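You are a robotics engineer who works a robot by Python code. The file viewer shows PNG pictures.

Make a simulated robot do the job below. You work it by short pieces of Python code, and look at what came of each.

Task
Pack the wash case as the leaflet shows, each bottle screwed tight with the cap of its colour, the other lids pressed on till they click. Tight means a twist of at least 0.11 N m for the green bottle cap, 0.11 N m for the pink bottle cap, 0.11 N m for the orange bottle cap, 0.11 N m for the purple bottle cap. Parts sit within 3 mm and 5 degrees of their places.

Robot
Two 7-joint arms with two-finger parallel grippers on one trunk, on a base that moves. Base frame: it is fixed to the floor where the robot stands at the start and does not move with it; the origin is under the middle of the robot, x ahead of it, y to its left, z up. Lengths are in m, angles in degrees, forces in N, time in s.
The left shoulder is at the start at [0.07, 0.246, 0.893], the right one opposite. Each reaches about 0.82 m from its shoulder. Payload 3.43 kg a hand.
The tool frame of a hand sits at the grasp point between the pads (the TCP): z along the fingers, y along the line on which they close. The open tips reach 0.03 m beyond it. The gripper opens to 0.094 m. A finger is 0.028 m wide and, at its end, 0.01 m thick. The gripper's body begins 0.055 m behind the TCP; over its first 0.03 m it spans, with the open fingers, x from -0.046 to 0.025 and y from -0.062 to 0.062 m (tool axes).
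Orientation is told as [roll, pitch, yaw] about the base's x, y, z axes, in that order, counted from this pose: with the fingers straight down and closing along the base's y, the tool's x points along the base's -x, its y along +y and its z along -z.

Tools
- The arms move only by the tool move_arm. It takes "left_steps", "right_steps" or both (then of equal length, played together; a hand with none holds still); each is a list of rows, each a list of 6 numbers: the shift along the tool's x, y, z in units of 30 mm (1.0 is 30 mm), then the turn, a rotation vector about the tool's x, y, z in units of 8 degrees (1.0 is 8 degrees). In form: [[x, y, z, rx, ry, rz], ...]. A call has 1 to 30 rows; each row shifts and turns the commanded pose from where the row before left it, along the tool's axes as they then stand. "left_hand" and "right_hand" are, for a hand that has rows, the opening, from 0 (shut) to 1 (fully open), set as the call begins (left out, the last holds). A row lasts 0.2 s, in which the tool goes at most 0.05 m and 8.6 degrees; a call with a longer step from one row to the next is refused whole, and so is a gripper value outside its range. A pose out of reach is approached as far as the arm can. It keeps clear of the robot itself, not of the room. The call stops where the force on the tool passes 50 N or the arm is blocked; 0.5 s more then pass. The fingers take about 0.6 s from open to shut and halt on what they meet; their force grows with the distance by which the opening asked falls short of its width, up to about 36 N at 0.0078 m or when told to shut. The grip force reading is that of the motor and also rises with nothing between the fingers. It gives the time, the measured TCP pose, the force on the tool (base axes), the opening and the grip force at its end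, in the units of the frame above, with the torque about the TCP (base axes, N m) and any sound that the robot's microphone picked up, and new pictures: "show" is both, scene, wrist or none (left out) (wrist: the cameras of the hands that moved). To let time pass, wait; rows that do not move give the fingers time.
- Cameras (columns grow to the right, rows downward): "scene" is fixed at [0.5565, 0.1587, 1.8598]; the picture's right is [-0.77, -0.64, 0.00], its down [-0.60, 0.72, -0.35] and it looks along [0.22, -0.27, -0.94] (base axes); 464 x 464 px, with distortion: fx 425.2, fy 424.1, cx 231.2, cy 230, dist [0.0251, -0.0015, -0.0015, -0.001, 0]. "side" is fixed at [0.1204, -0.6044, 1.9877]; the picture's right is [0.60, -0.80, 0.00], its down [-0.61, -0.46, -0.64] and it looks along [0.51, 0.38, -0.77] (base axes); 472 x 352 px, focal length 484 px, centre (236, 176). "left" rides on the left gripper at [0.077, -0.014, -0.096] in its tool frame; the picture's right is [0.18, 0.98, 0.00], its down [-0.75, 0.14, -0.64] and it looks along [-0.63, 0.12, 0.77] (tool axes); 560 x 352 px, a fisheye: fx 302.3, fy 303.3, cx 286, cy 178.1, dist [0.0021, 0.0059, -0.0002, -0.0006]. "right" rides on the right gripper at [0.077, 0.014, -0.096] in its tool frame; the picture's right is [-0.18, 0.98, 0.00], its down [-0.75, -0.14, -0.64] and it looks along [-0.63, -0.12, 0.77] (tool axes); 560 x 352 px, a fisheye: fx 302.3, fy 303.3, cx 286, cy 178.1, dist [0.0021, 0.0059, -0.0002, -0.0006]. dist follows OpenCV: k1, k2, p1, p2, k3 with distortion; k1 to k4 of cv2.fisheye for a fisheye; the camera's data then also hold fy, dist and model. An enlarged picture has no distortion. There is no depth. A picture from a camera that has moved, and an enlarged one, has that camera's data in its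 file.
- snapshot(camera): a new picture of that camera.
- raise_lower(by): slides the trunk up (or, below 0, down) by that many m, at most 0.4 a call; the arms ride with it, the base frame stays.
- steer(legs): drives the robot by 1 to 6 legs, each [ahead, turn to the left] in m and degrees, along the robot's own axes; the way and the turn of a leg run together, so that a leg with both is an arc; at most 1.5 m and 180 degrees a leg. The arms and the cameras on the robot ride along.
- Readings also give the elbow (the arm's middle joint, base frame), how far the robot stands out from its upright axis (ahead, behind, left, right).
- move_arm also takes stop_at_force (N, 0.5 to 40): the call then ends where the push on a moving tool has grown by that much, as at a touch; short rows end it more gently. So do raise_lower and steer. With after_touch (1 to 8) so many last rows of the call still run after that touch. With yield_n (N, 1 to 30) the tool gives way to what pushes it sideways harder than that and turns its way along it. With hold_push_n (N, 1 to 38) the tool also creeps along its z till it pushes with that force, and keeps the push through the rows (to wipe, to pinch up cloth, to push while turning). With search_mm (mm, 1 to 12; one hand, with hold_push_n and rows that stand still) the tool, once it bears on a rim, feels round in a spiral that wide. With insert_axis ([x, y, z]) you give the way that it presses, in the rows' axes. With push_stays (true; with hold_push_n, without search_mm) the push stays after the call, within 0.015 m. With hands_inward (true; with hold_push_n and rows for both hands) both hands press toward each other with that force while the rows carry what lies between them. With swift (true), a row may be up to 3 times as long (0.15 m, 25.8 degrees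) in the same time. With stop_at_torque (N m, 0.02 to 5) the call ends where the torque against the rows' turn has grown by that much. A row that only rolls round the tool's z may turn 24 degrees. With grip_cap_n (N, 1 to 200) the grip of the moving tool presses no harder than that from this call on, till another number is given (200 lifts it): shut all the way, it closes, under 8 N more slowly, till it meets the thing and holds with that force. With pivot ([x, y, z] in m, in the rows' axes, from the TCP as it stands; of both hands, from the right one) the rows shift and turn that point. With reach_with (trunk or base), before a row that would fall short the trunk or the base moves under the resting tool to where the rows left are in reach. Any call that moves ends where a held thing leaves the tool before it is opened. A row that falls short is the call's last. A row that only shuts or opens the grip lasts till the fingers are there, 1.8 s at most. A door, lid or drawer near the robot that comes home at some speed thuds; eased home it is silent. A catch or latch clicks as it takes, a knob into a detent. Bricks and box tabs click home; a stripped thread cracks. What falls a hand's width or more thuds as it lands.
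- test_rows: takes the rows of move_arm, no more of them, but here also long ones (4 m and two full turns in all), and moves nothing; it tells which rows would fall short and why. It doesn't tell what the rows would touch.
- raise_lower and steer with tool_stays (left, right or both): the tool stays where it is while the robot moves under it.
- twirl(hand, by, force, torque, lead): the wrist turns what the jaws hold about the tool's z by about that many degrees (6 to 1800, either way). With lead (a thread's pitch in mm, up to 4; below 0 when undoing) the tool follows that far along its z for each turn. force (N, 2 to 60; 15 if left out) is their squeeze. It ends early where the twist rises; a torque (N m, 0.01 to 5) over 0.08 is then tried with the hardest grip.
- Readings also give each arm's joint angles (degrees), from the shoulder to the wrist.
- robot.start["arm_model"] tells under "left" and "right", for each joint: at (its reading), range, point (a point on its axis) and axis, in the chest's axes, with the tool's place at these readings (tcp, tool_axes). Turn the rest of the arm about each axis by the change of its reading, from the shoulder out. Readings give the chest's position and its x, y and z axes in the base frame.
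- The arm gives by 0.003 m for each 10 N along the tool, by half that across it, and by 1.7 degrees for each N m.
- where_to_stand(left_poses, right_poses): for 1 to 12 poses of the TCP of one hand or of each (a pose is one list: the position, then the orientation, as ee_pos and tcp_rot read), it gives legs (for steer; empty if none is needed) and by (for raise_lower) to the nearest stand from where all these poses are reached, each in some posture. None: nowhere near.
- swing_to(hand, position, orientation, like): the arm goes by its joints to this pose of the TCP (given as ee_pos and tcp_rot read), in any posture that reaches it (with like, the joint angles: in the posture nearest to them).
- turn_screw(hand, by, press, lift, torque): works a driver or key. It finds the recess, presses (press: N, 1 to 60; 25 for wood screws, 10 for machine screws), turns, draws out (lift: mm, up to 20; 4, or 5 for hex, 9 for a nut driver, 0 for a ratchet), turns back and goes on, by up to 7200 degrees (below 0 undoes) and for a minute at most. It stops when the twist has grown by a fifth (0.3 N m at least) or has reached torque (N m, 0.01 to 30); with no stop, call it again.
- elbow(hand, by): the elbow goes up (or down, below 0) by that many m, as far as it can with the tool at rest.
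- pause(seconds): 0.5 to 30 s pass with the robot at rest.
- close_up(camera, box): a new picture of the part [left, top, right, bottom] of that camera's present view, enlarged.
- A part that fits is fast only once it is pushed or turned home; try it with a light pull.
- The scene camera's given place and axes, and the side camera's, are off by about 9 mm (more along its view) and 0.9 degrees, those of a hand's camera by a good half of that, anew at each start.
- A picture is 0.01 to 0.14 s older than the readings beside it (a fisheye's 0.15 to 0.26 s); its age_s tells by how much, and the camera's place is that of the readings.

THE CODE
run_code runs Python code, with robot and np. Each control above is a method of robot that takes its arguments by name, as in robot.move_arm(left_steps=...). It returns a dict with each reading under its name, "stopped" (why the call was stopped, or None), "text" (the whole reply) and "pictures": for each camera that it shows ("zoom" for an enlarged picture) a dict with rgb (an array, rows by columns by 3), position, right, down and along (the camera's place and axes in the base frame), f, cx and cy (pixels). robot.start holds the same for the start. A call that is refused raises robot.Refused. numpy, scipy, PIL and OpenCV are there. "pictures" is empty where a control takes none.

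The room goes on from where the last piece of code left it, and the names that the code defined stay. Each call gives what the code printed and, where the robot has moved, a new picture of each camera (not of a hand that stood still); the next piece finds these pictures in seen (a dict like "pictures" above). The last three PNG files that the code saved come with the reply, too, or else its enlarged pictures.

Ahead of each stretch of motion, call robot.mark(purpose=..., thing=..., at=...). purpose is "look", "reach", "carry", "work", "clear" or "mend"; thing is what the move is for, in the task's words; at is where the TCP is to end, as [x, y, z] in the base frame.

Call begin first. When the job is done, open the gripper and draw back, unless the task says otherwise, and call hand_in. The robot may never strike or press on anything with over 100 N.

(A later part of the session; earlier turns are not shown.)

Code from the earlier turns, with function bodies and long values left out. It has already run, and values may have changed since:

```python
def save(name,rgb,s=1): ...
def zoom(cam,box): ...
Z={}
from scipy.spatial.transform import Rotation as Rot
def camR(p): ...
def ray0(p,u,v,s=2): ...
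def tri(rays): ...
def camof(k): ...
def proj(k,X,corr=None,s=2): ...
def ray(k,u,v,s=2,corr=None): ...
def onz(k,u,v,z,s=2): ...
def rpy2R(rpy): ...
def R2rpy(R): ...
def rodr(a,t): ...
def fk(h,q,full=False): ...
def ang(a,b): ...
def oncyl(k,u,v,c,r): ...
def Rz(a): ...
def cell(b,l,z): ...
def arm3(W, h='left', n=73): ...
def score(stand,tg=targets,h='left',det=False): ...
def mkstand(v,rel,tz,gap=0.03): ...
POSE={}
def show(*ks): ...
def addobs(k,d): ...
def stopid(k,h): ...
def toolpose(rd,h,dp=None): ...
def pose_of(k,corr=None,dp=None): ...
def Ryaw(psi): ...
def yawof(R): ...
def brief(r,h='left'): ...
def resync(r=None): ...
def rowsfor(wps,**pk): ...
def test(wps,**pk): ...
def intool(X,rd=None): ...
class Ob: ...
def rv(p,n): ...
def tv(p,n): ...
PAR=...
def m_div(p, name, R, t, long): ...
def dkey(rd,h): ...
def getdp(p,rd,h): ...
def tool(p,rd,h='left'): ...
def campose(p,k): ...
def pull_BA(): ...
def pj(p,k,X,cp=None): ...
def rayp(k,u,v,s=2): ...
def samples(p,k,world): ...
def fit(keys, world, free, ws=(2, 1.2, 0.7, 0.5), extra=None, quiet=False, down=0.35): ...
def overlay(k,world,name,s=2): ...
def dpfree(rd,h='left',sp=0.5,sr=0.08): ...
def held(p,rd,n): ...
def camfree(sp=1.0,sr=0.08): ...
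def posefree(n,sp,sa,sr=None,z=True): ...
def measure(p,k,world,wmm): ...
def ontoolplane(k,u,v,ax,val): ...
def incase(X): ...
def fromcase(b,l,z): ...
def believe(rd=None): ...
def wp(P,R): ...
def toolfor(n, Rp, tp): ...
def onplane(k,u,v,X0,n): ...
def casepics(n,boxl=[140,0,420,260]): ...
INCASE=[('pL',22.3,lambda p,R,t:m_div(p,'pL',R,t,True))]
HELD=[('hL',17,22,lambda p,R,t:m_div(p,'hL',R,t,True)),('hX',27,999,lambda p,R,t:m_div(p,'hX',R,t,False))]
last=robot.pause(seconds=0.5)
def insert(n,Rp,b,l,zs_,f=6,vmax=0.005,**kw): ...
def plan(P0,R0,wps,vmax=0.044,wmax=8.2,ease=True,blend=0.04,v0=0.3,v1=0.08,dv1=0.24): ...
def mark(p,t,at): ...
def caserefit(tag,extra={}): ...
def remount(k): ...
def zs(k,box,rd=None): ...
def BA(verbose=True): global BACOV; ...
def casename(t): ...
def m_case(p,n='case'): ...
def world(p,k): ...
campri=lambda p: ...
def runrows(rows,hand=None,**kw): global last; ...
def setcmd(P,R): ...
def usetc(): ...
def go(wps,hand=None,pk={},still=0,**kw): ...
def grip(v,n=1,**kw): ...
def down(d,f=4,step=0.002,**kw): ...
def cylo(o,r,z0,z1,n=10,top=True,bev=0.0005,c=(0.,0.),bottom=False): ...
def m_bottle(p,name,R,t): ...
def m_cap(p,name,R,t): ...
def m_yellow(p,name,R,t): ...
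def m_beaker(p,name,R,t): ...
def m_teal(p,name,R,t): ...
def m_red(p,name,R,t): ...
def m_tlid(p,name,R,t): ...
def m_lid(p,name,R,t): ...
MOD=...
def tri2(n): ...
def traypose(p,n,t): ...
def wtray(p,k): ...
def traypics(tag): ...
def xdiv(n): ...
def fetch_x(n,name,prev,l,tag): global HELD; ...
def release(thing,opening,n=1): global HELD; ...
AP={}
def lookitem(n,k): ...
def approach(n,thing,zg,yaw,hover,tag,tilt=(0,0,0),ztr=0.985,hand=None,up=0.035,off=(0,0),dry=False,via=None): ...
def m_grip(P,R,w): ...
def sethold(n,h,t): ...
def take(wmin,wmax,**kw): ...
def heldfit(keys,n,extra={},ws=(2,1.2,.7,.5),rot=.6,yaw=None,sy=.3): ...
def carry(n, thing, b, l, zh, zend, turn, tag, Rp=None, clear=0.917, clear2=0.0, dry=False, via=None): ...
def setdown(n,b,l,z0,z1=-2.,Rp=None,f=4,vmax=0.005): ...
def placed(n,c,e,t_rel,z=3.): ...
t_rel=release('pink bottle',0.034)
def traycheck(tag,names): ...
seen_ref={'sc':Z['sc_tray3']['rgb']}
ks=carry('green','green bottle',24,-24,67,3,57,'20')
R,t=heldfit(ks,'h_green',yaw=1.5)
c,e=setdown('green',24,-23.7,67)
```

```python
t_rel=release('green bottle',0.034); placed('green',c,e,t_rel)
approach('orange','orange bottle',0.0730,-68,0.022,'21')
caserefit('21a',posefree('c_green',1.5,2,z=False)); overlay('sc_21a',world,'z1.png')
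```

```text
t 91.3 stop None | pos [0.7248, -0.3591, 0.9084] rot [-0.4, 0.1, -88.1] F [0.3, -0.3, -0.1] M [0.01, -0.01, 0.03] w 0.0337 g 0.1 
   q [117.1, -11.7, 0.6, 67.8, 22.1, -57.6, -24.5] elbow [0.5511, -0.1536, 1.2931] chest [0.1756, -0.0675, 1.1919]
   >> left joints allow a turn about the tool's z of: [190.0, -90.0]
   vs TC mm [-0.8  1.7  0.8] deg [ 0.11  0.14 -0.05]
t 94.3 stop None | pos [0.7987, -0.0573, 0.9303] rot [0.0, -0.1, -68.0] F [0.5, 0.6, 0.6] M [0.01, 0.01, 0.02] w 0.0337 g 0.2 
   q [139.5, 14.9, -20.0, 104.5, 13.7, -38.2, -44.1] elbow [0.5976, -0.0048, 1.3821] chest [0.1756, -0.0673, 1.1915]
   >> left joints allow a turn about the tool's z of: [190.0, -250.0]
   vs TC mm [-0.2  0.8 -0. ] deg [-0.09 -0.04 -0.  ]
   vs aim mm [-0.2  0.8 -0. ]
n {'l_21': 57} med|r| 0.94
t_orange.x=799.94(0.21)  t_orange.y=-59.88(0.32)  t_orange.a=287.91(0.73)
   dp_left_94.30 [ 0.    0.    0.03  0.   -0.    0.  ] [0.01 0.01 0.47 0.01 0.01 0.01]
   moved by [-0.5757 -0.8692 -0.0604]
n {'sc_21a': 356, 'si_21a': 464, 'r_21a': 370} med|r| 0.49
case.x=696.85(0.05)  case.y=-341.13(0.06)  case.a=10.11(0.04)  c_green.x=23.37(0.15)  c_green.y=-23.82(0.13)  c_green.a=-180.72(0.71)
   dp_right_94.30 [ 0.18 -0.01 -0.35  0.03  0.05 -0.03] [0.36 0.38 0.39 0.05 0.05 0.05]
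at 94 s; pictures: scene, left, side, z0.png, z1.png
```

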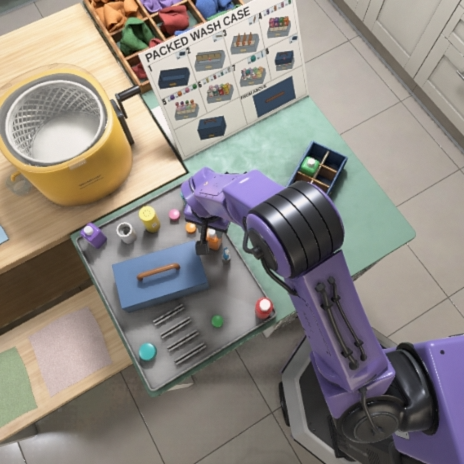

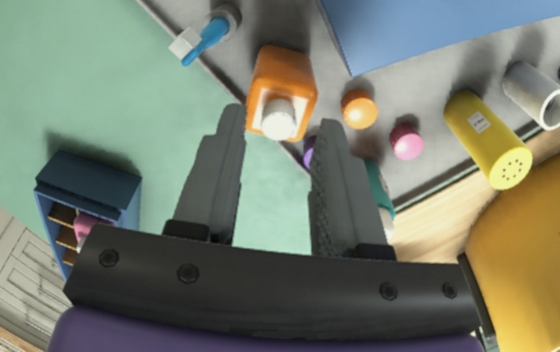

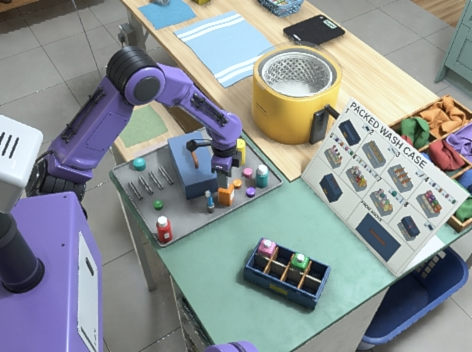

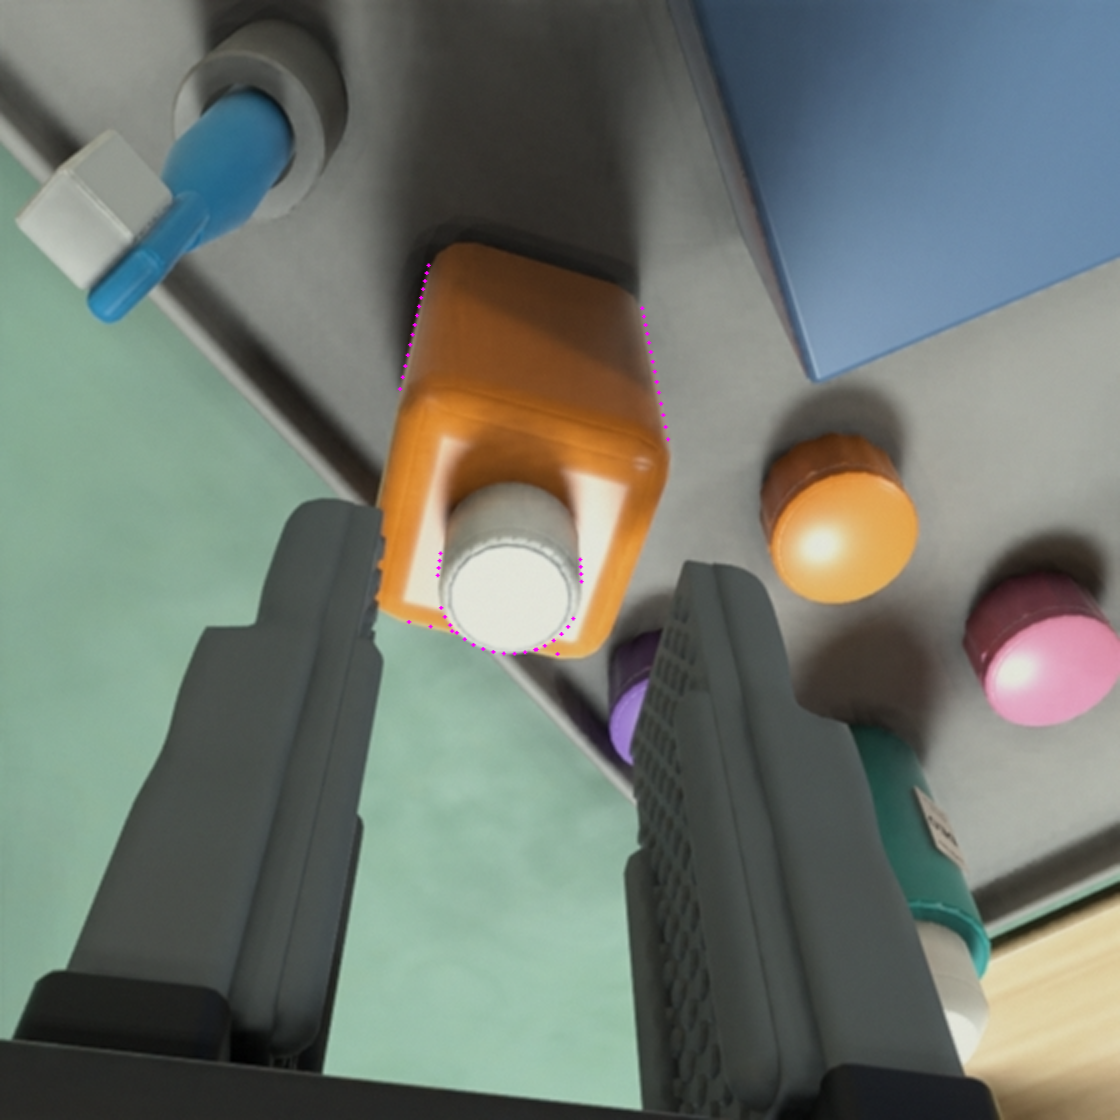

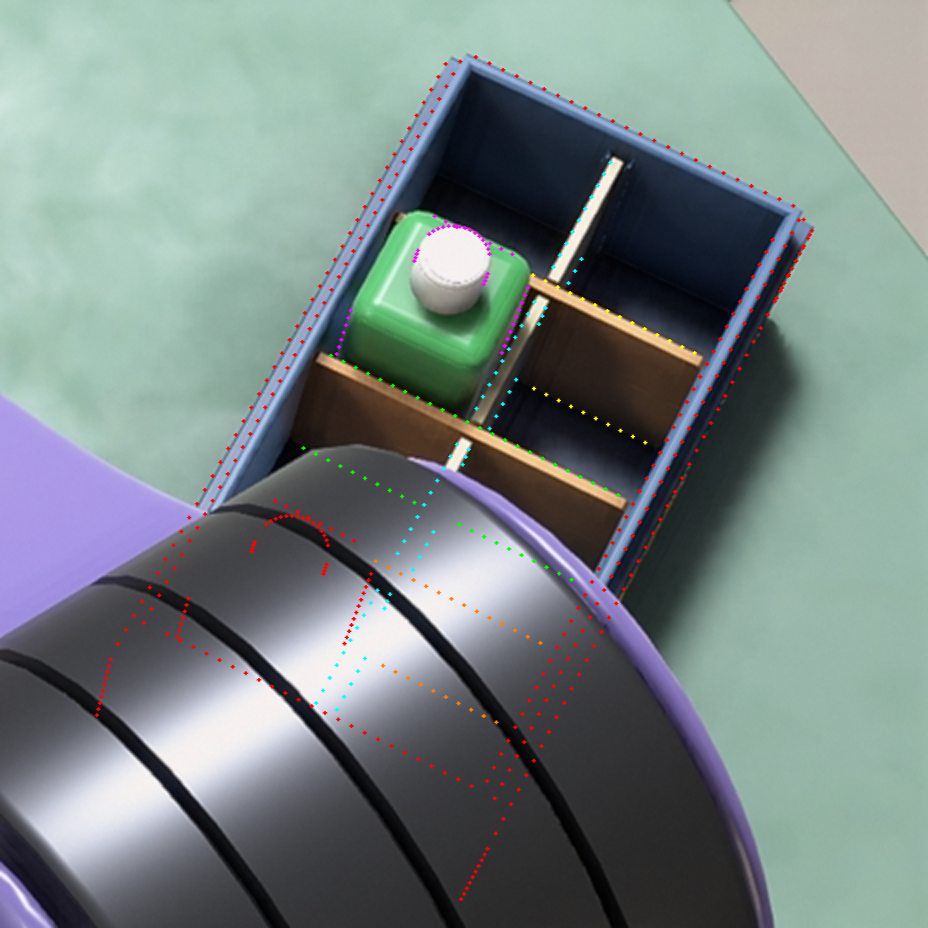

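```python
def m_arm(rd):
    if '_arm' not in rd:
        P,R,ax,pt=fk('left',rd['left_joint angles'],True); A=np.array(rd['chest axes']).T; pts=[np.array(rd['chest position'])+A@pt[i] for i in(1,3,5)]; L=[]
        for a,b,r in[(pts[0],pts[1],0.075),(pts[1],pts[2],0.062)]:
            d=b-a;n=np.linalg.norm(d); o=Ob('arm',Rot.align_vectors([d/n],[[0,0,1.]])[0].as_matrix(),a); o.csol.append((np.zeros(2),r,-0.07,n+(0.08 if r>0.07 else 0.05))); L.append(o)
        rd['_arm']=L
    return rd['_arm']
def world(p,k):
    rd=POSE[k]; c=m_case(p,casename(rd['time'])); W=[c,m_grip(*tool(p,rd),rd['left_width'])]
    if camof(k)=='right': W.append(m_grip(*tool(p,rd,'right'),0.094))
    for n,t0,f in INCASE:
        if rd['time']>t0: W.append(f(p,c.R@rv(p,n),c.t+c.R@tv(p,n)))
    for n,t0,t1,f in HELD:
        if t0<rd['time']<t1: W.append(f(p,*held(p,rd,n)))
    return W+(m_arm(rd) if camof(k)!='left' else [])
take(0.015,0.021)
carry('orange','orange bottle',24,-72,67,3,-98,'22',dry=True)
ks=carry('orange','orange bottle',24,-72,67,3,-98,'22')
R,t=heldfit(ks,'h_orange',yaw=1.5); overlay(ks[0],world,'z1.png')
c=incase(t); assert abs(c[0]-24)<3 and abs(c[1]+72)<3
c,e=setdown('orange',24.3,-71.5,67)
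assert last['stopped'] and c[2]<5
traycheck('22',[])
```

```text
t 95.5 stop None | pos [0.7993, -0.0588, 0.9061] rot [0.2, -0.1, -68.1] F [-0.9, 0.3, 0.1] M [0.01, 0.03, 0.02] w 0.0337 g 0.0 
   q [135.8, 15.8, -18.6, 103.2, 13.2, -35.2, -44.7] elbow [0.6084, -0.0069, 1.3717] chest [0.1757, -0.0674, 1.1915]
   >> left joints allow a turn about the tool's z of: [190.0, -250.0]
   vs TC mm [ 0.9  0.6 -2.2] deg [-0.   -0.22 -0.1 ]
   vs aim mm [ 1.   0.1 -2.2]
t 96.1 stop None | pos [0.7991, -0.0588, 0.906] rot [0.1, 0.0, -68.1] F [0.0, 0.4, 0.3] M [0.02, 0.04, -0.01] w 0.0176 g 35.8 
   q [135.8, 15.8, -18.6, 103.1, 13.2, -35.3, -44.7] elbow [0.6095, -0.0095, 1.3723] chest [0.1756, -0.0674, 1.1915]
   >> left joints allow a turn about the tool's z of: [190.0, -250.0]
   vs TC mm [ 0.4  0.4 -1.5] deg [ 0.05 -0.05 -0.09]
in hand [   0.2    1.  -100.7] [  0.1   0.  176.2]
hover (array([ 0.7329, -0.4078,  0.9697]), np.float64(-166.0524604447009), array([-0.,  0.,  0.]))
19 rows: every row is in reach
hover (array([ 0.7329, -0.4078,  0.9697]), np.float64(-166.0524604447009), array([-0.,  0.,  0.]))
t 100.3 stop None | pos [0.7338, -0.4089, 0.9713] rot [0.0, -0.1, -165.9] F [-0.3, 0.3, -1.6] M [-0.03, 0.0, 0.02] w 0.0176 g 36.3 
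   q [113.7, -4.0, 19.1, 51.9, 3.3, -75.3, -83.2] elbow [0.5776, -0.1381, 1.2846] chest [0.1756, -0.0678, 1.1923]
   >> left joints allow a turn about the tool's z of: [100.0, -220.0]
   vs TC mm [ 0.9 -1.1  1.6] deg [-0.02  0.1   0.15]
   vs aim mm [ 0.9 -1.1  1.6]
n {'l_22': 250, 'si_22': 473, 'r_22': 385, 'sc_22': 116} med|r| 0.66
h_orange.x=0.96(0.47)  h_orange.z=-100.65(0.49)  h_orange.y=-0.01(0.18)  h_orange.a=175.86(0.50)  h_orange.rx=-0.13(0.23)  h_orange.ry=0.14(0.45)
   dp_left_100.30 [-0.4   0.24  0.12  0.03  0.03 -0.03] [0.24 0.2  0.3  0.09 0.09 0.08]
   dp_right_100.30 [ 0.19  0.21 -0.31  0.03  0.05  0.  ] [0.35 0.37 0.39 0.05 0.05 0.04]
held in case [ 24.88 -72.79  68.69] rot [179.82   0.25  -0.11]
t 104.2 stop stopped in row 17 (left hand): the force on the tool changed by as much as was asked; the commanded pose now lies on the row's line, as far along as the tool got | pos [0.732, -0.4068, 0.9081] rot [-0.1, -0.1, -165.9] F [-0.2, -0.7, 0.6] M [0.0, -0.03, -0.01] w 0.0176 g 36.0 
   q [106.0, -4.9, 17.7, 48.8, 0.8, -69.5, -85.2] elbow [0.5805, -0.1464, 1.245] chest [0.1755, -0.0674, 1.1922]
   >> left joints allow a turn about the tool's z of: [100.0, -250.0]
   >> stopped in row 17 (left hand): the force on the tool changed by as much as was asked; the commanded pose now lies on the row's line, as far along as the tool got
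   vs TC mm [-0.2  0.5  8.1] deg [-0.08  0.34 -0.05]
   vs aim mm [-0.2  1.   7.4]
   part in case [ 23.9 -70.6   5.4] [179.9   0.2  -0. ]
Traceback (most recent call last):
  File "code56", line 23, in <module>
    assert last['stopped'] and c[2]<5
           ^^^^^^^^^^^^^^^^^^^^^^^^^^
AssertionError
at 104 s; pictures: scene, left, side, z1.png
```

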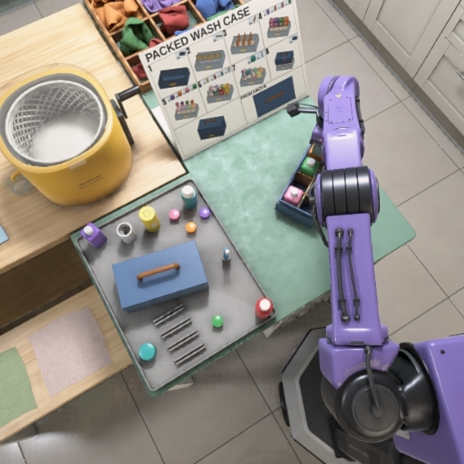

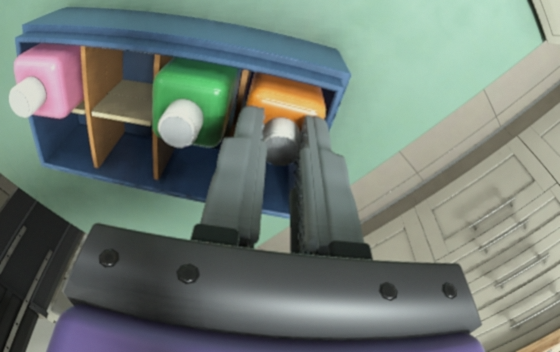

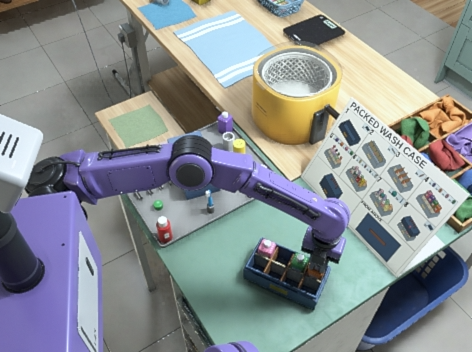

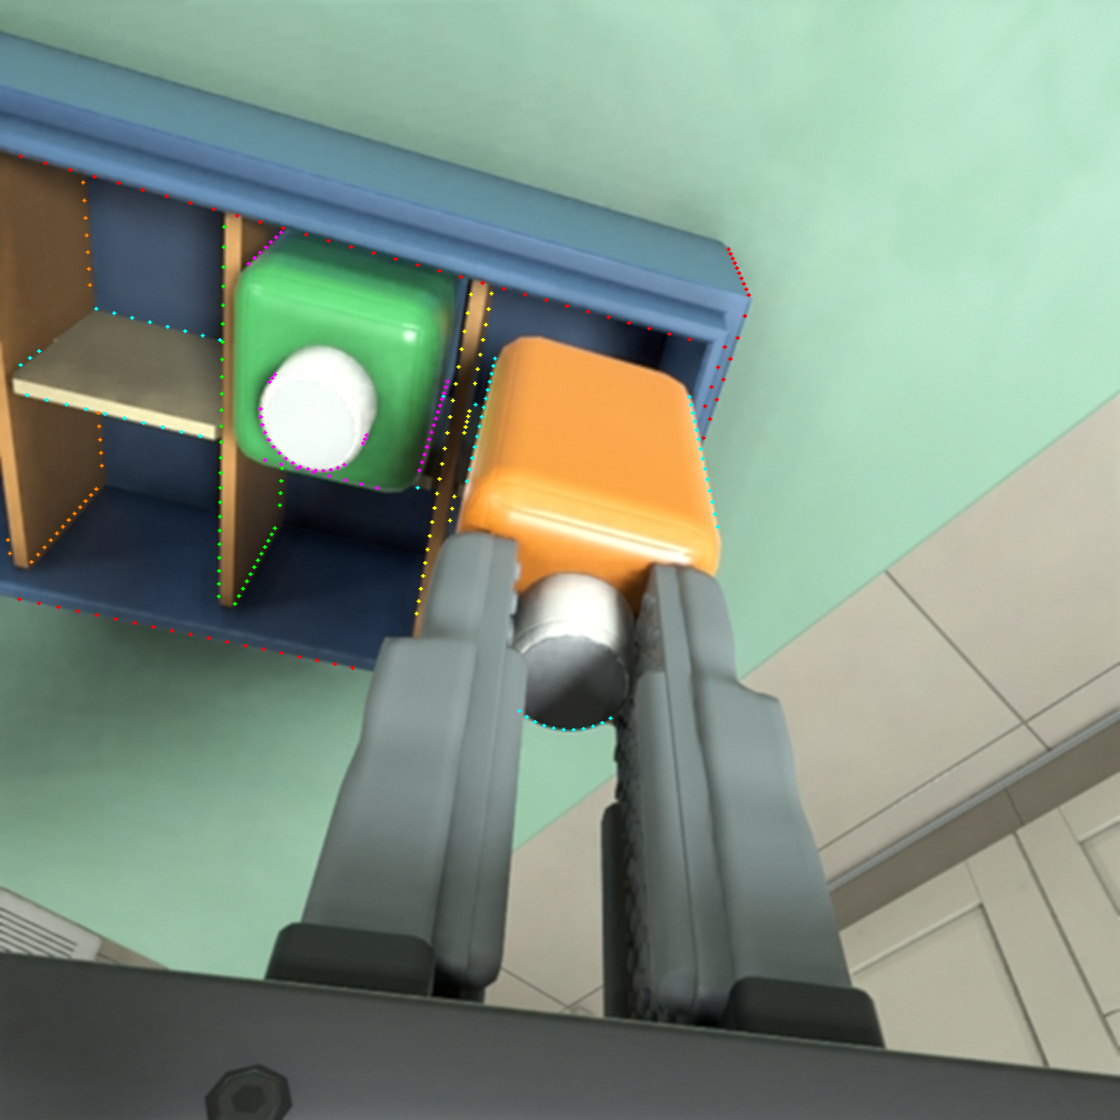

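```python
k23=casepics(23); fit(k23,world,{**dpfree(last,'left',.8,.12),**dpfree(last,'right')},ws=(2,1.2,.7)); R,t=held(PAR,last,'h_orange'); c=incase(t); print(c)
traycheck('23',[])
approach('purple','purple bottle',0.0755,-172,0.022,'24',tilt=(0,12,0),dry=True,via=[(np.array([0.87,-0.12,0.99]),-169,(0,6,0))])
```

```text
n {'l_23': 188, 'si_23': 446, 'r_23': 371, 'sc_23': 87} med|r| 0.72

   dp_left_104.20 [ 0.8  -0.55 -1.59 -0.01 -0.   -0.01] [0.16 0.12 0.17 0.1  0.09 0.08]
   dp_right_104.20 [ 0.1   0.07 -0.33  0.03  0.06 -0.  ] [0.34 0.37 0.38 0.05 0.05 0.04]
[ 24.5433 -71.3063   3.7776]
20 rows: every row is in reach
at 104 s; pictures: scene, side, z2.png
```

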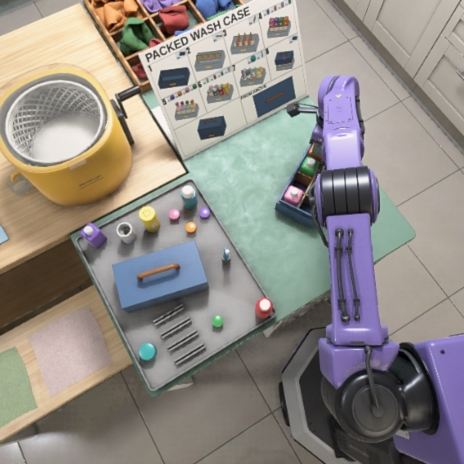

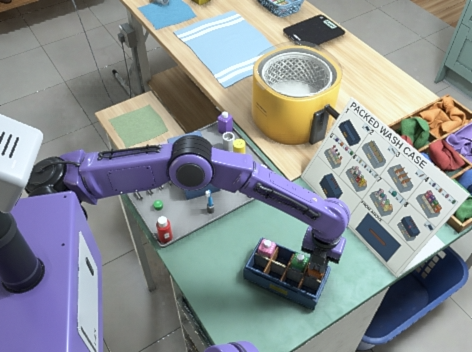

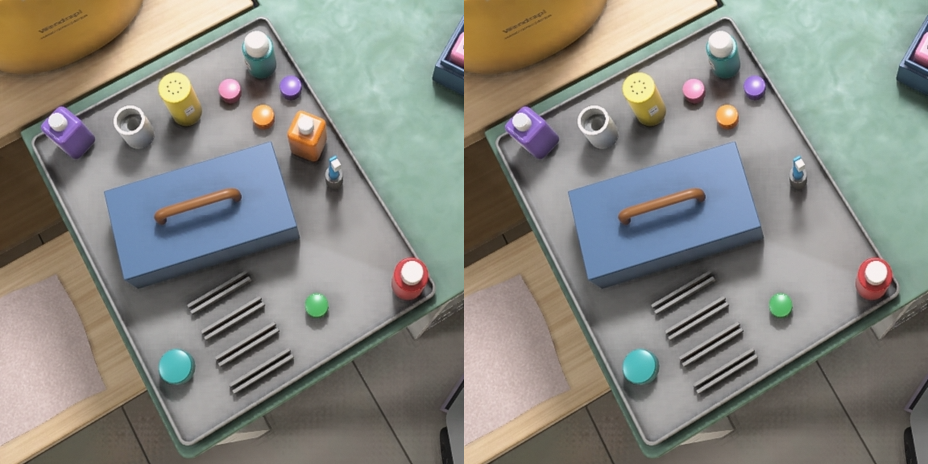

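```python
t_rel=release('orange bottle',0.034); placed('orange',c,e,t_rel)
approach('purple','purple bottle',0.0755,-172,0.022,'24',tilt=(0,12,0),via=[(np.array([0.87,-0.12,0.99]),-169,(0,6,0))])
caserefit('24a',posefree('c_orange',1.5,2,z=False)); overlay('sc_24a',world,'z1.png')
```

```text
t 104.8 stop None | pos [0.7317, -0.4074, 0.9071] rot [-0.1, 0.0, -165.9] F [-0.2, -0.8, -0.5] M [-0.04, 0.01, -0.01] w 0.0336 g 0.1 
   q [106.2, -4.9, 17.6, 49.3, 0.7, -69.1, -85.2] elbow [0.5767, -0.1445, 1.2455] chest [0.1755, -0.0675, 1.1923]
   >> left joints allow a turn about the tool's z of: [100.0, -250.0]
   vs TC mm [-0.3 -0.6 -1. ] deg [-0.04  0.19 -0.04]
t 109.2 stop None | pos [1.0241, 0.126, 0.9299] rot [0.2, 12.2, -171.8] F [-0.5, 0.1, 0.0] M [0.03, -0.01, 0.01] w 0.0336 g 0.1 
   q [115.4, 55.4, 6.3, 44.8, -16.8, -61.6, -148.0] elbow [0.6707, 0.1346, 1.2379] chest [0.1757, -0.0673, 1.1923]
   >> left joints allow a turn about the tool's z of: [30.0, -340.0]
   vs TC mm [-1.5  1.  -2.3] deg [-0.17 -0.23  0.16]
   vs aim mm [-1.5  1.  -2.3]
n {'l_24': 56} med|r| 0.41
t_purple.x=1033.17(0.19)  t_purple.y=124.05(0.17)  t_purple.a=89.01(0.87)
   dp_left_109.20 [ 0.    0.   -0.03  0.    0.   -0.  ] [0.01 0.01 0.44 0.01 0.01 0.01]
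   moved by [-0.6604 -0.2453  0.1066]
n {'sc_24a': 584, 'si_24a': 491, 'r_24a': 405} med|r| 0.55
case.x=696.83(0.04)  case.y=-341.13(0.05)  case.a=10.11(0.03)  c_orange.x=24.14(0.16)  c_orange.y=-71.58(0.13)  c_orange.a=179.94(0.92)
   dp_right_109.20 [ 0.12  0.09 -0.29  0.03  0.05 -0.02] [0.35 0.37 0.38 0.05 0.05 0.04]
at 109 s; pictures: scene, left, side, z0.png, z1.png
```

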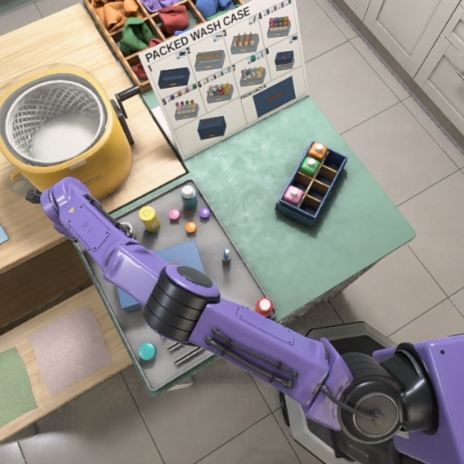

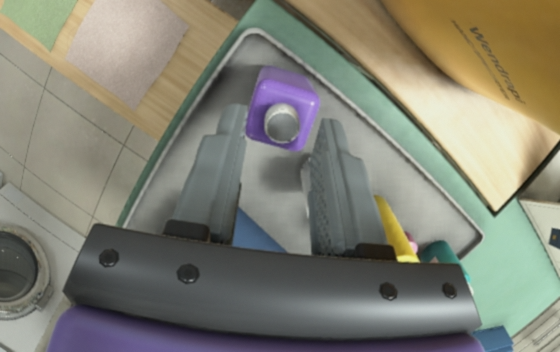

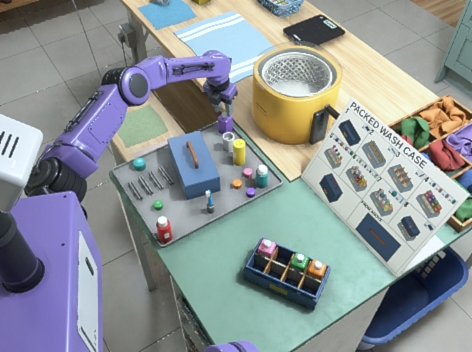

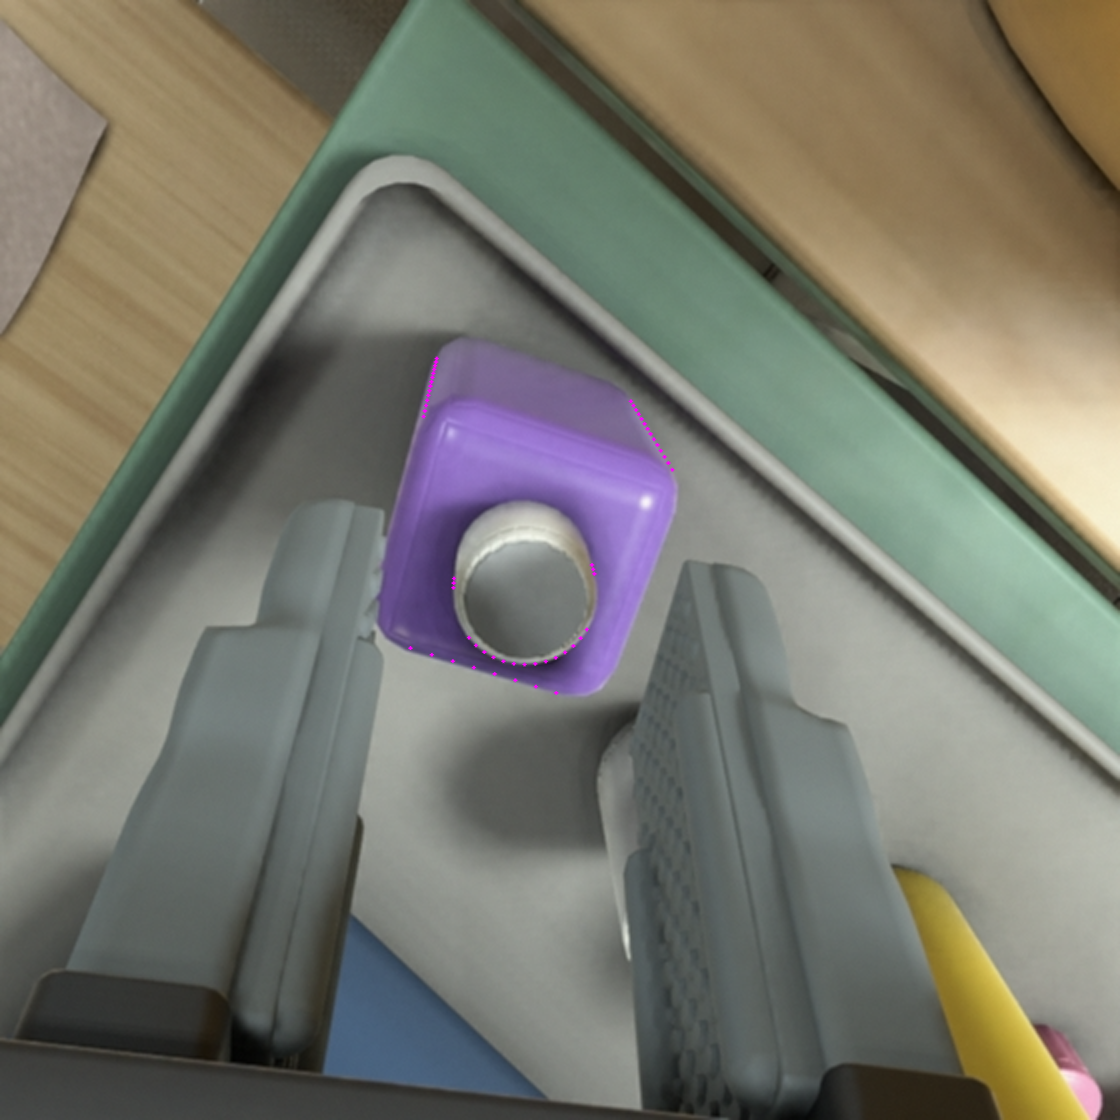

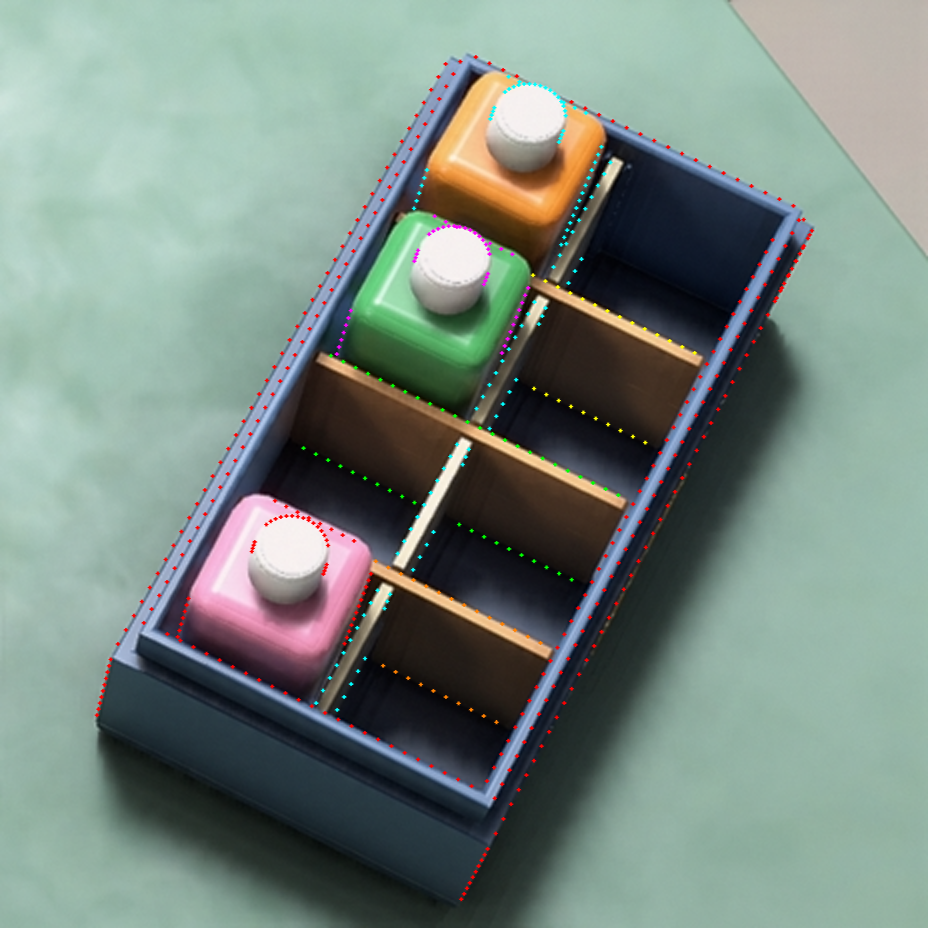

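```python
AP['zg']=0.076
take(0.015,0.021)
carry('purple','purple bottle',24,24,67,3,101,'25',dry=True)
ks=carry('purple','purple bottle',24,24,67,3,101,'25')
R,t=heldfit(ks,'h_purple',yaw=1.5,rot=1.); overlay(ks[0],world,'z1.png'); overlay(ks[1],world,'z2.png')
```

```text
t 110.4 stop None | pos [1.0259, 0.1238, 0.9127] rot [0.1, 12.1, -171.8] F [-0.5, 0.5, 0.4] M [0.01, 0.01, -0.03] w 0.0336 g 0.0 
   q [110.8, 55.0, 8.4, 42.9, -15.6, -60.1, -149.1] elbow [0.6724, 0.1292, 1.2235] chest [0.1757, -0.0673, 1.1923]
   >> left joints allow a turn about the tool's z of: [30.0, -340.0]
   vs TC mm [ 0.1 -0.3  0.5] deg [-0.06 -0.08  0.16]
   vs aim mm [ 1.  -0.9  2. ]
t 111.0 stop None | pos [1.0262, 0.1237, 0.9127] rot [0.1, 12.1, -171.8] F [-0.3, 0.7, 0.3] M [-0.04, 0.03, -0.01] w 0.0178 g 36.6 
   q [110.6, 55.0, 8.5, 42.7, -15.4, -60.2, -149.2] elbow [0.6738, 0.1272, 1.2244] chest [0.1756, -0.0673, 1.1923]
   >> left joints allow a turn about the tool's z of: [30.0, -340.0]
   vs TC mm [ 0.4 -0.3  0.3] deg [-0.05 -0.07  0.13]
in hand [ -17.5    1.3 -106.1] [ 0.1 12.1 81. ]
hover (array([ 0.7179, -0.3181,  0.9764]), np.float64(-70.85056597847071), array([ 0. , 12.1, -0. ]))
20 rows: every row is in reach
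hover (array([ 0.7179, -0.3181,  0.9764]), np.float64(-70.85056597847071), array([ 0. , 12.1, -0. ]))
t 115.4 stop None | pos [0.7163, -0.3186, 0.9765] rot [-0.1, 12.3, -70.9] F [0.3, 0.2, -1.7] M [0.02, 0.01, 0.01] w 0.0177 g 35.9 
   q [125.4, -11.3, 0.9, 70.7, 24.0, -77.7, 1.5] elbow [0.5381, -0.141, 1.3339] chest [0.1747, -0.0682, 1.1931]
   >> left joints allow a turn about the tool's z of: [250.0, -60.0]
   vs TC mm [-1.6 -0.5  0.1] deg [ 0.16  0.16 -0.03]
   vs aim mm [-1.6 -0.5  0.1]
n {'l_25': 387, 'si_25': 493, 'r_25': 422, 'sc_25': 365} med|r| 0.77
h_purple.x=-17.57(0.31)  h_purple.z=-106.16(0.50)  h_purple.y=0.08(0.24)  h_purple.a=81.53(0.61)  h_purple.rx=-0.39(0.28)  h_purple.ry=12.40(0.32)
   dp_left_115.40 [-0.66  0.78  1.01  0.03  0.04  0.11] [0.23 0.2  0.2  0.08 0.1  0.05]
   dp_right_115.40 [ 0.26  0.27 -0.34  0.03  0.04  0.  ] [0.35 0.37 0.39 0.05 0.05 0.04]
held in case [21.42 25.05 67.97] rot [-179.4    -0.27   -0.02]
at 115 s; pictures: scene, left, side, z1.png, z2.png
```

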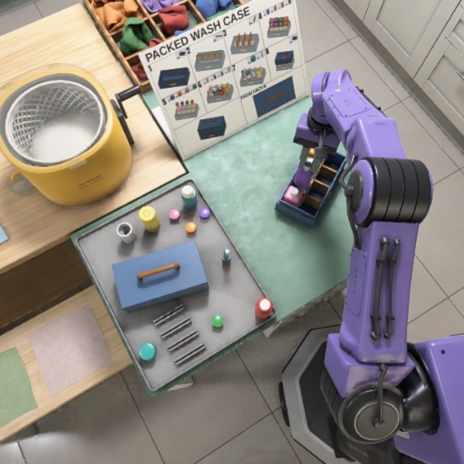

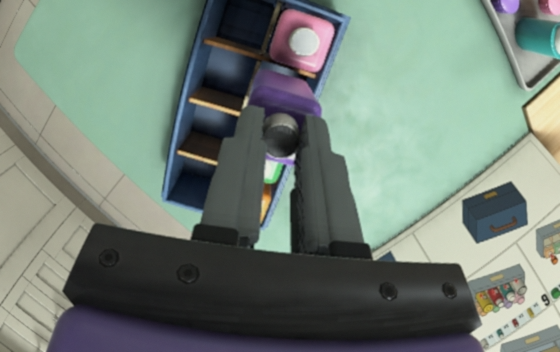

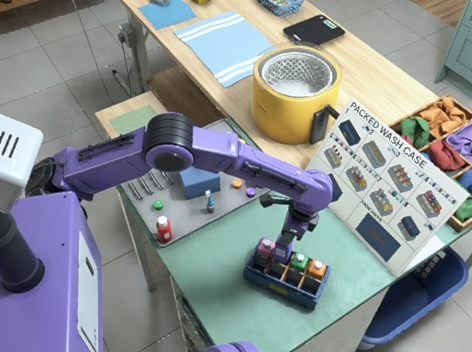

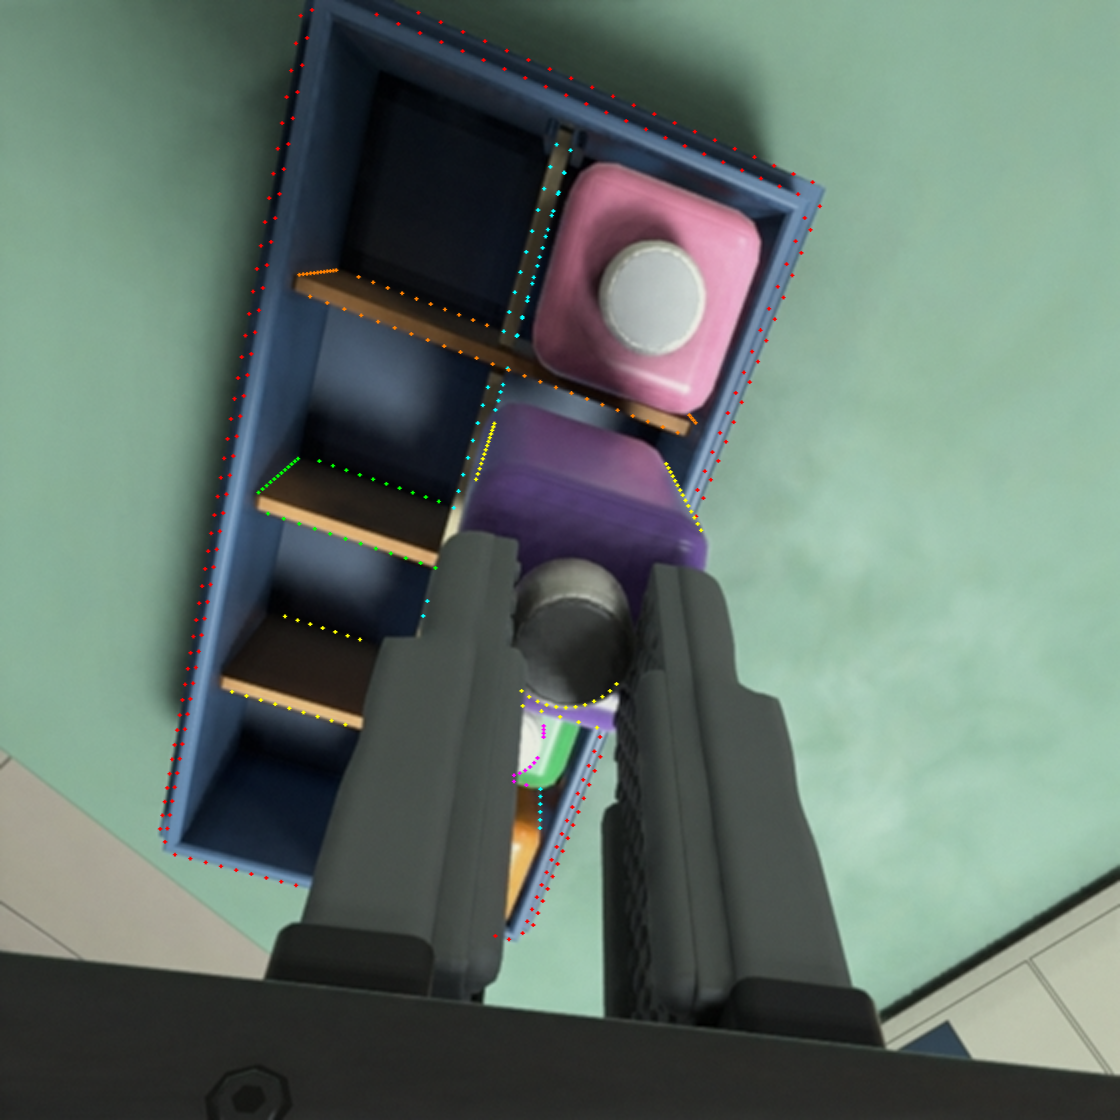

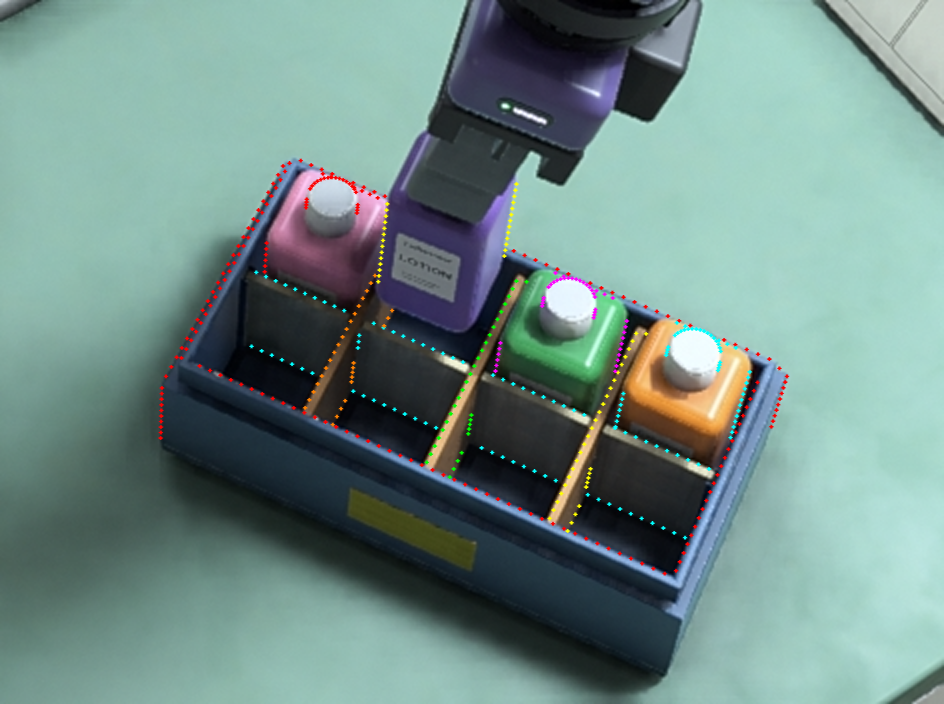

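```python
c,e=setdown('purple',24.2,24,68)
assert last['stopped'] and c[2]<6.5
zs('sc_26',[165,180,225,240]); zs('si_26',[225,160,285,205]); zs('l_26',[400,0,560,160]); show('sc_26','si_26','l_26')
```

```text
t 119.3 stop stopped in row 17 (left hand): the force on the tool changed by as much as was asked; the commanded pose now lies on the row's line, as far along as the tool got | pos [0.7201, -0.319, 0.9127] rot [-0.3, 12.4, -71.3] F [0.1, -0.6, -0.4] M [0.01, 0.0, -0.02] w 0.0177 g 36.0 
   q [116.6, -11.3, -0.2, 66.9, 21.4, -71.7, -0.6] elbow [0.5552, -0.1516, 1.2946] chest [0.1763, -0.0675, 1.1941]
   >> left joints allow a turn about the tool's z of: [210.0, -90.0]
   >> stopped in row 17 (left hand): the force on the tool changed by as much as was asked; the commanded pose now lies on the row's line, as far along as the tool got
   vs TC mm [-0.8  0.   5.8] deg [0.19 0.08 0.22]
   vs aim mm [ 1.1 -0.7  5.2]
   part in case [25.3 23.2  3.2] [-179.9   -0.1    0. ]
at 119 s; pictures: scene, left, side, z0.png, z1.png, z2.png
```

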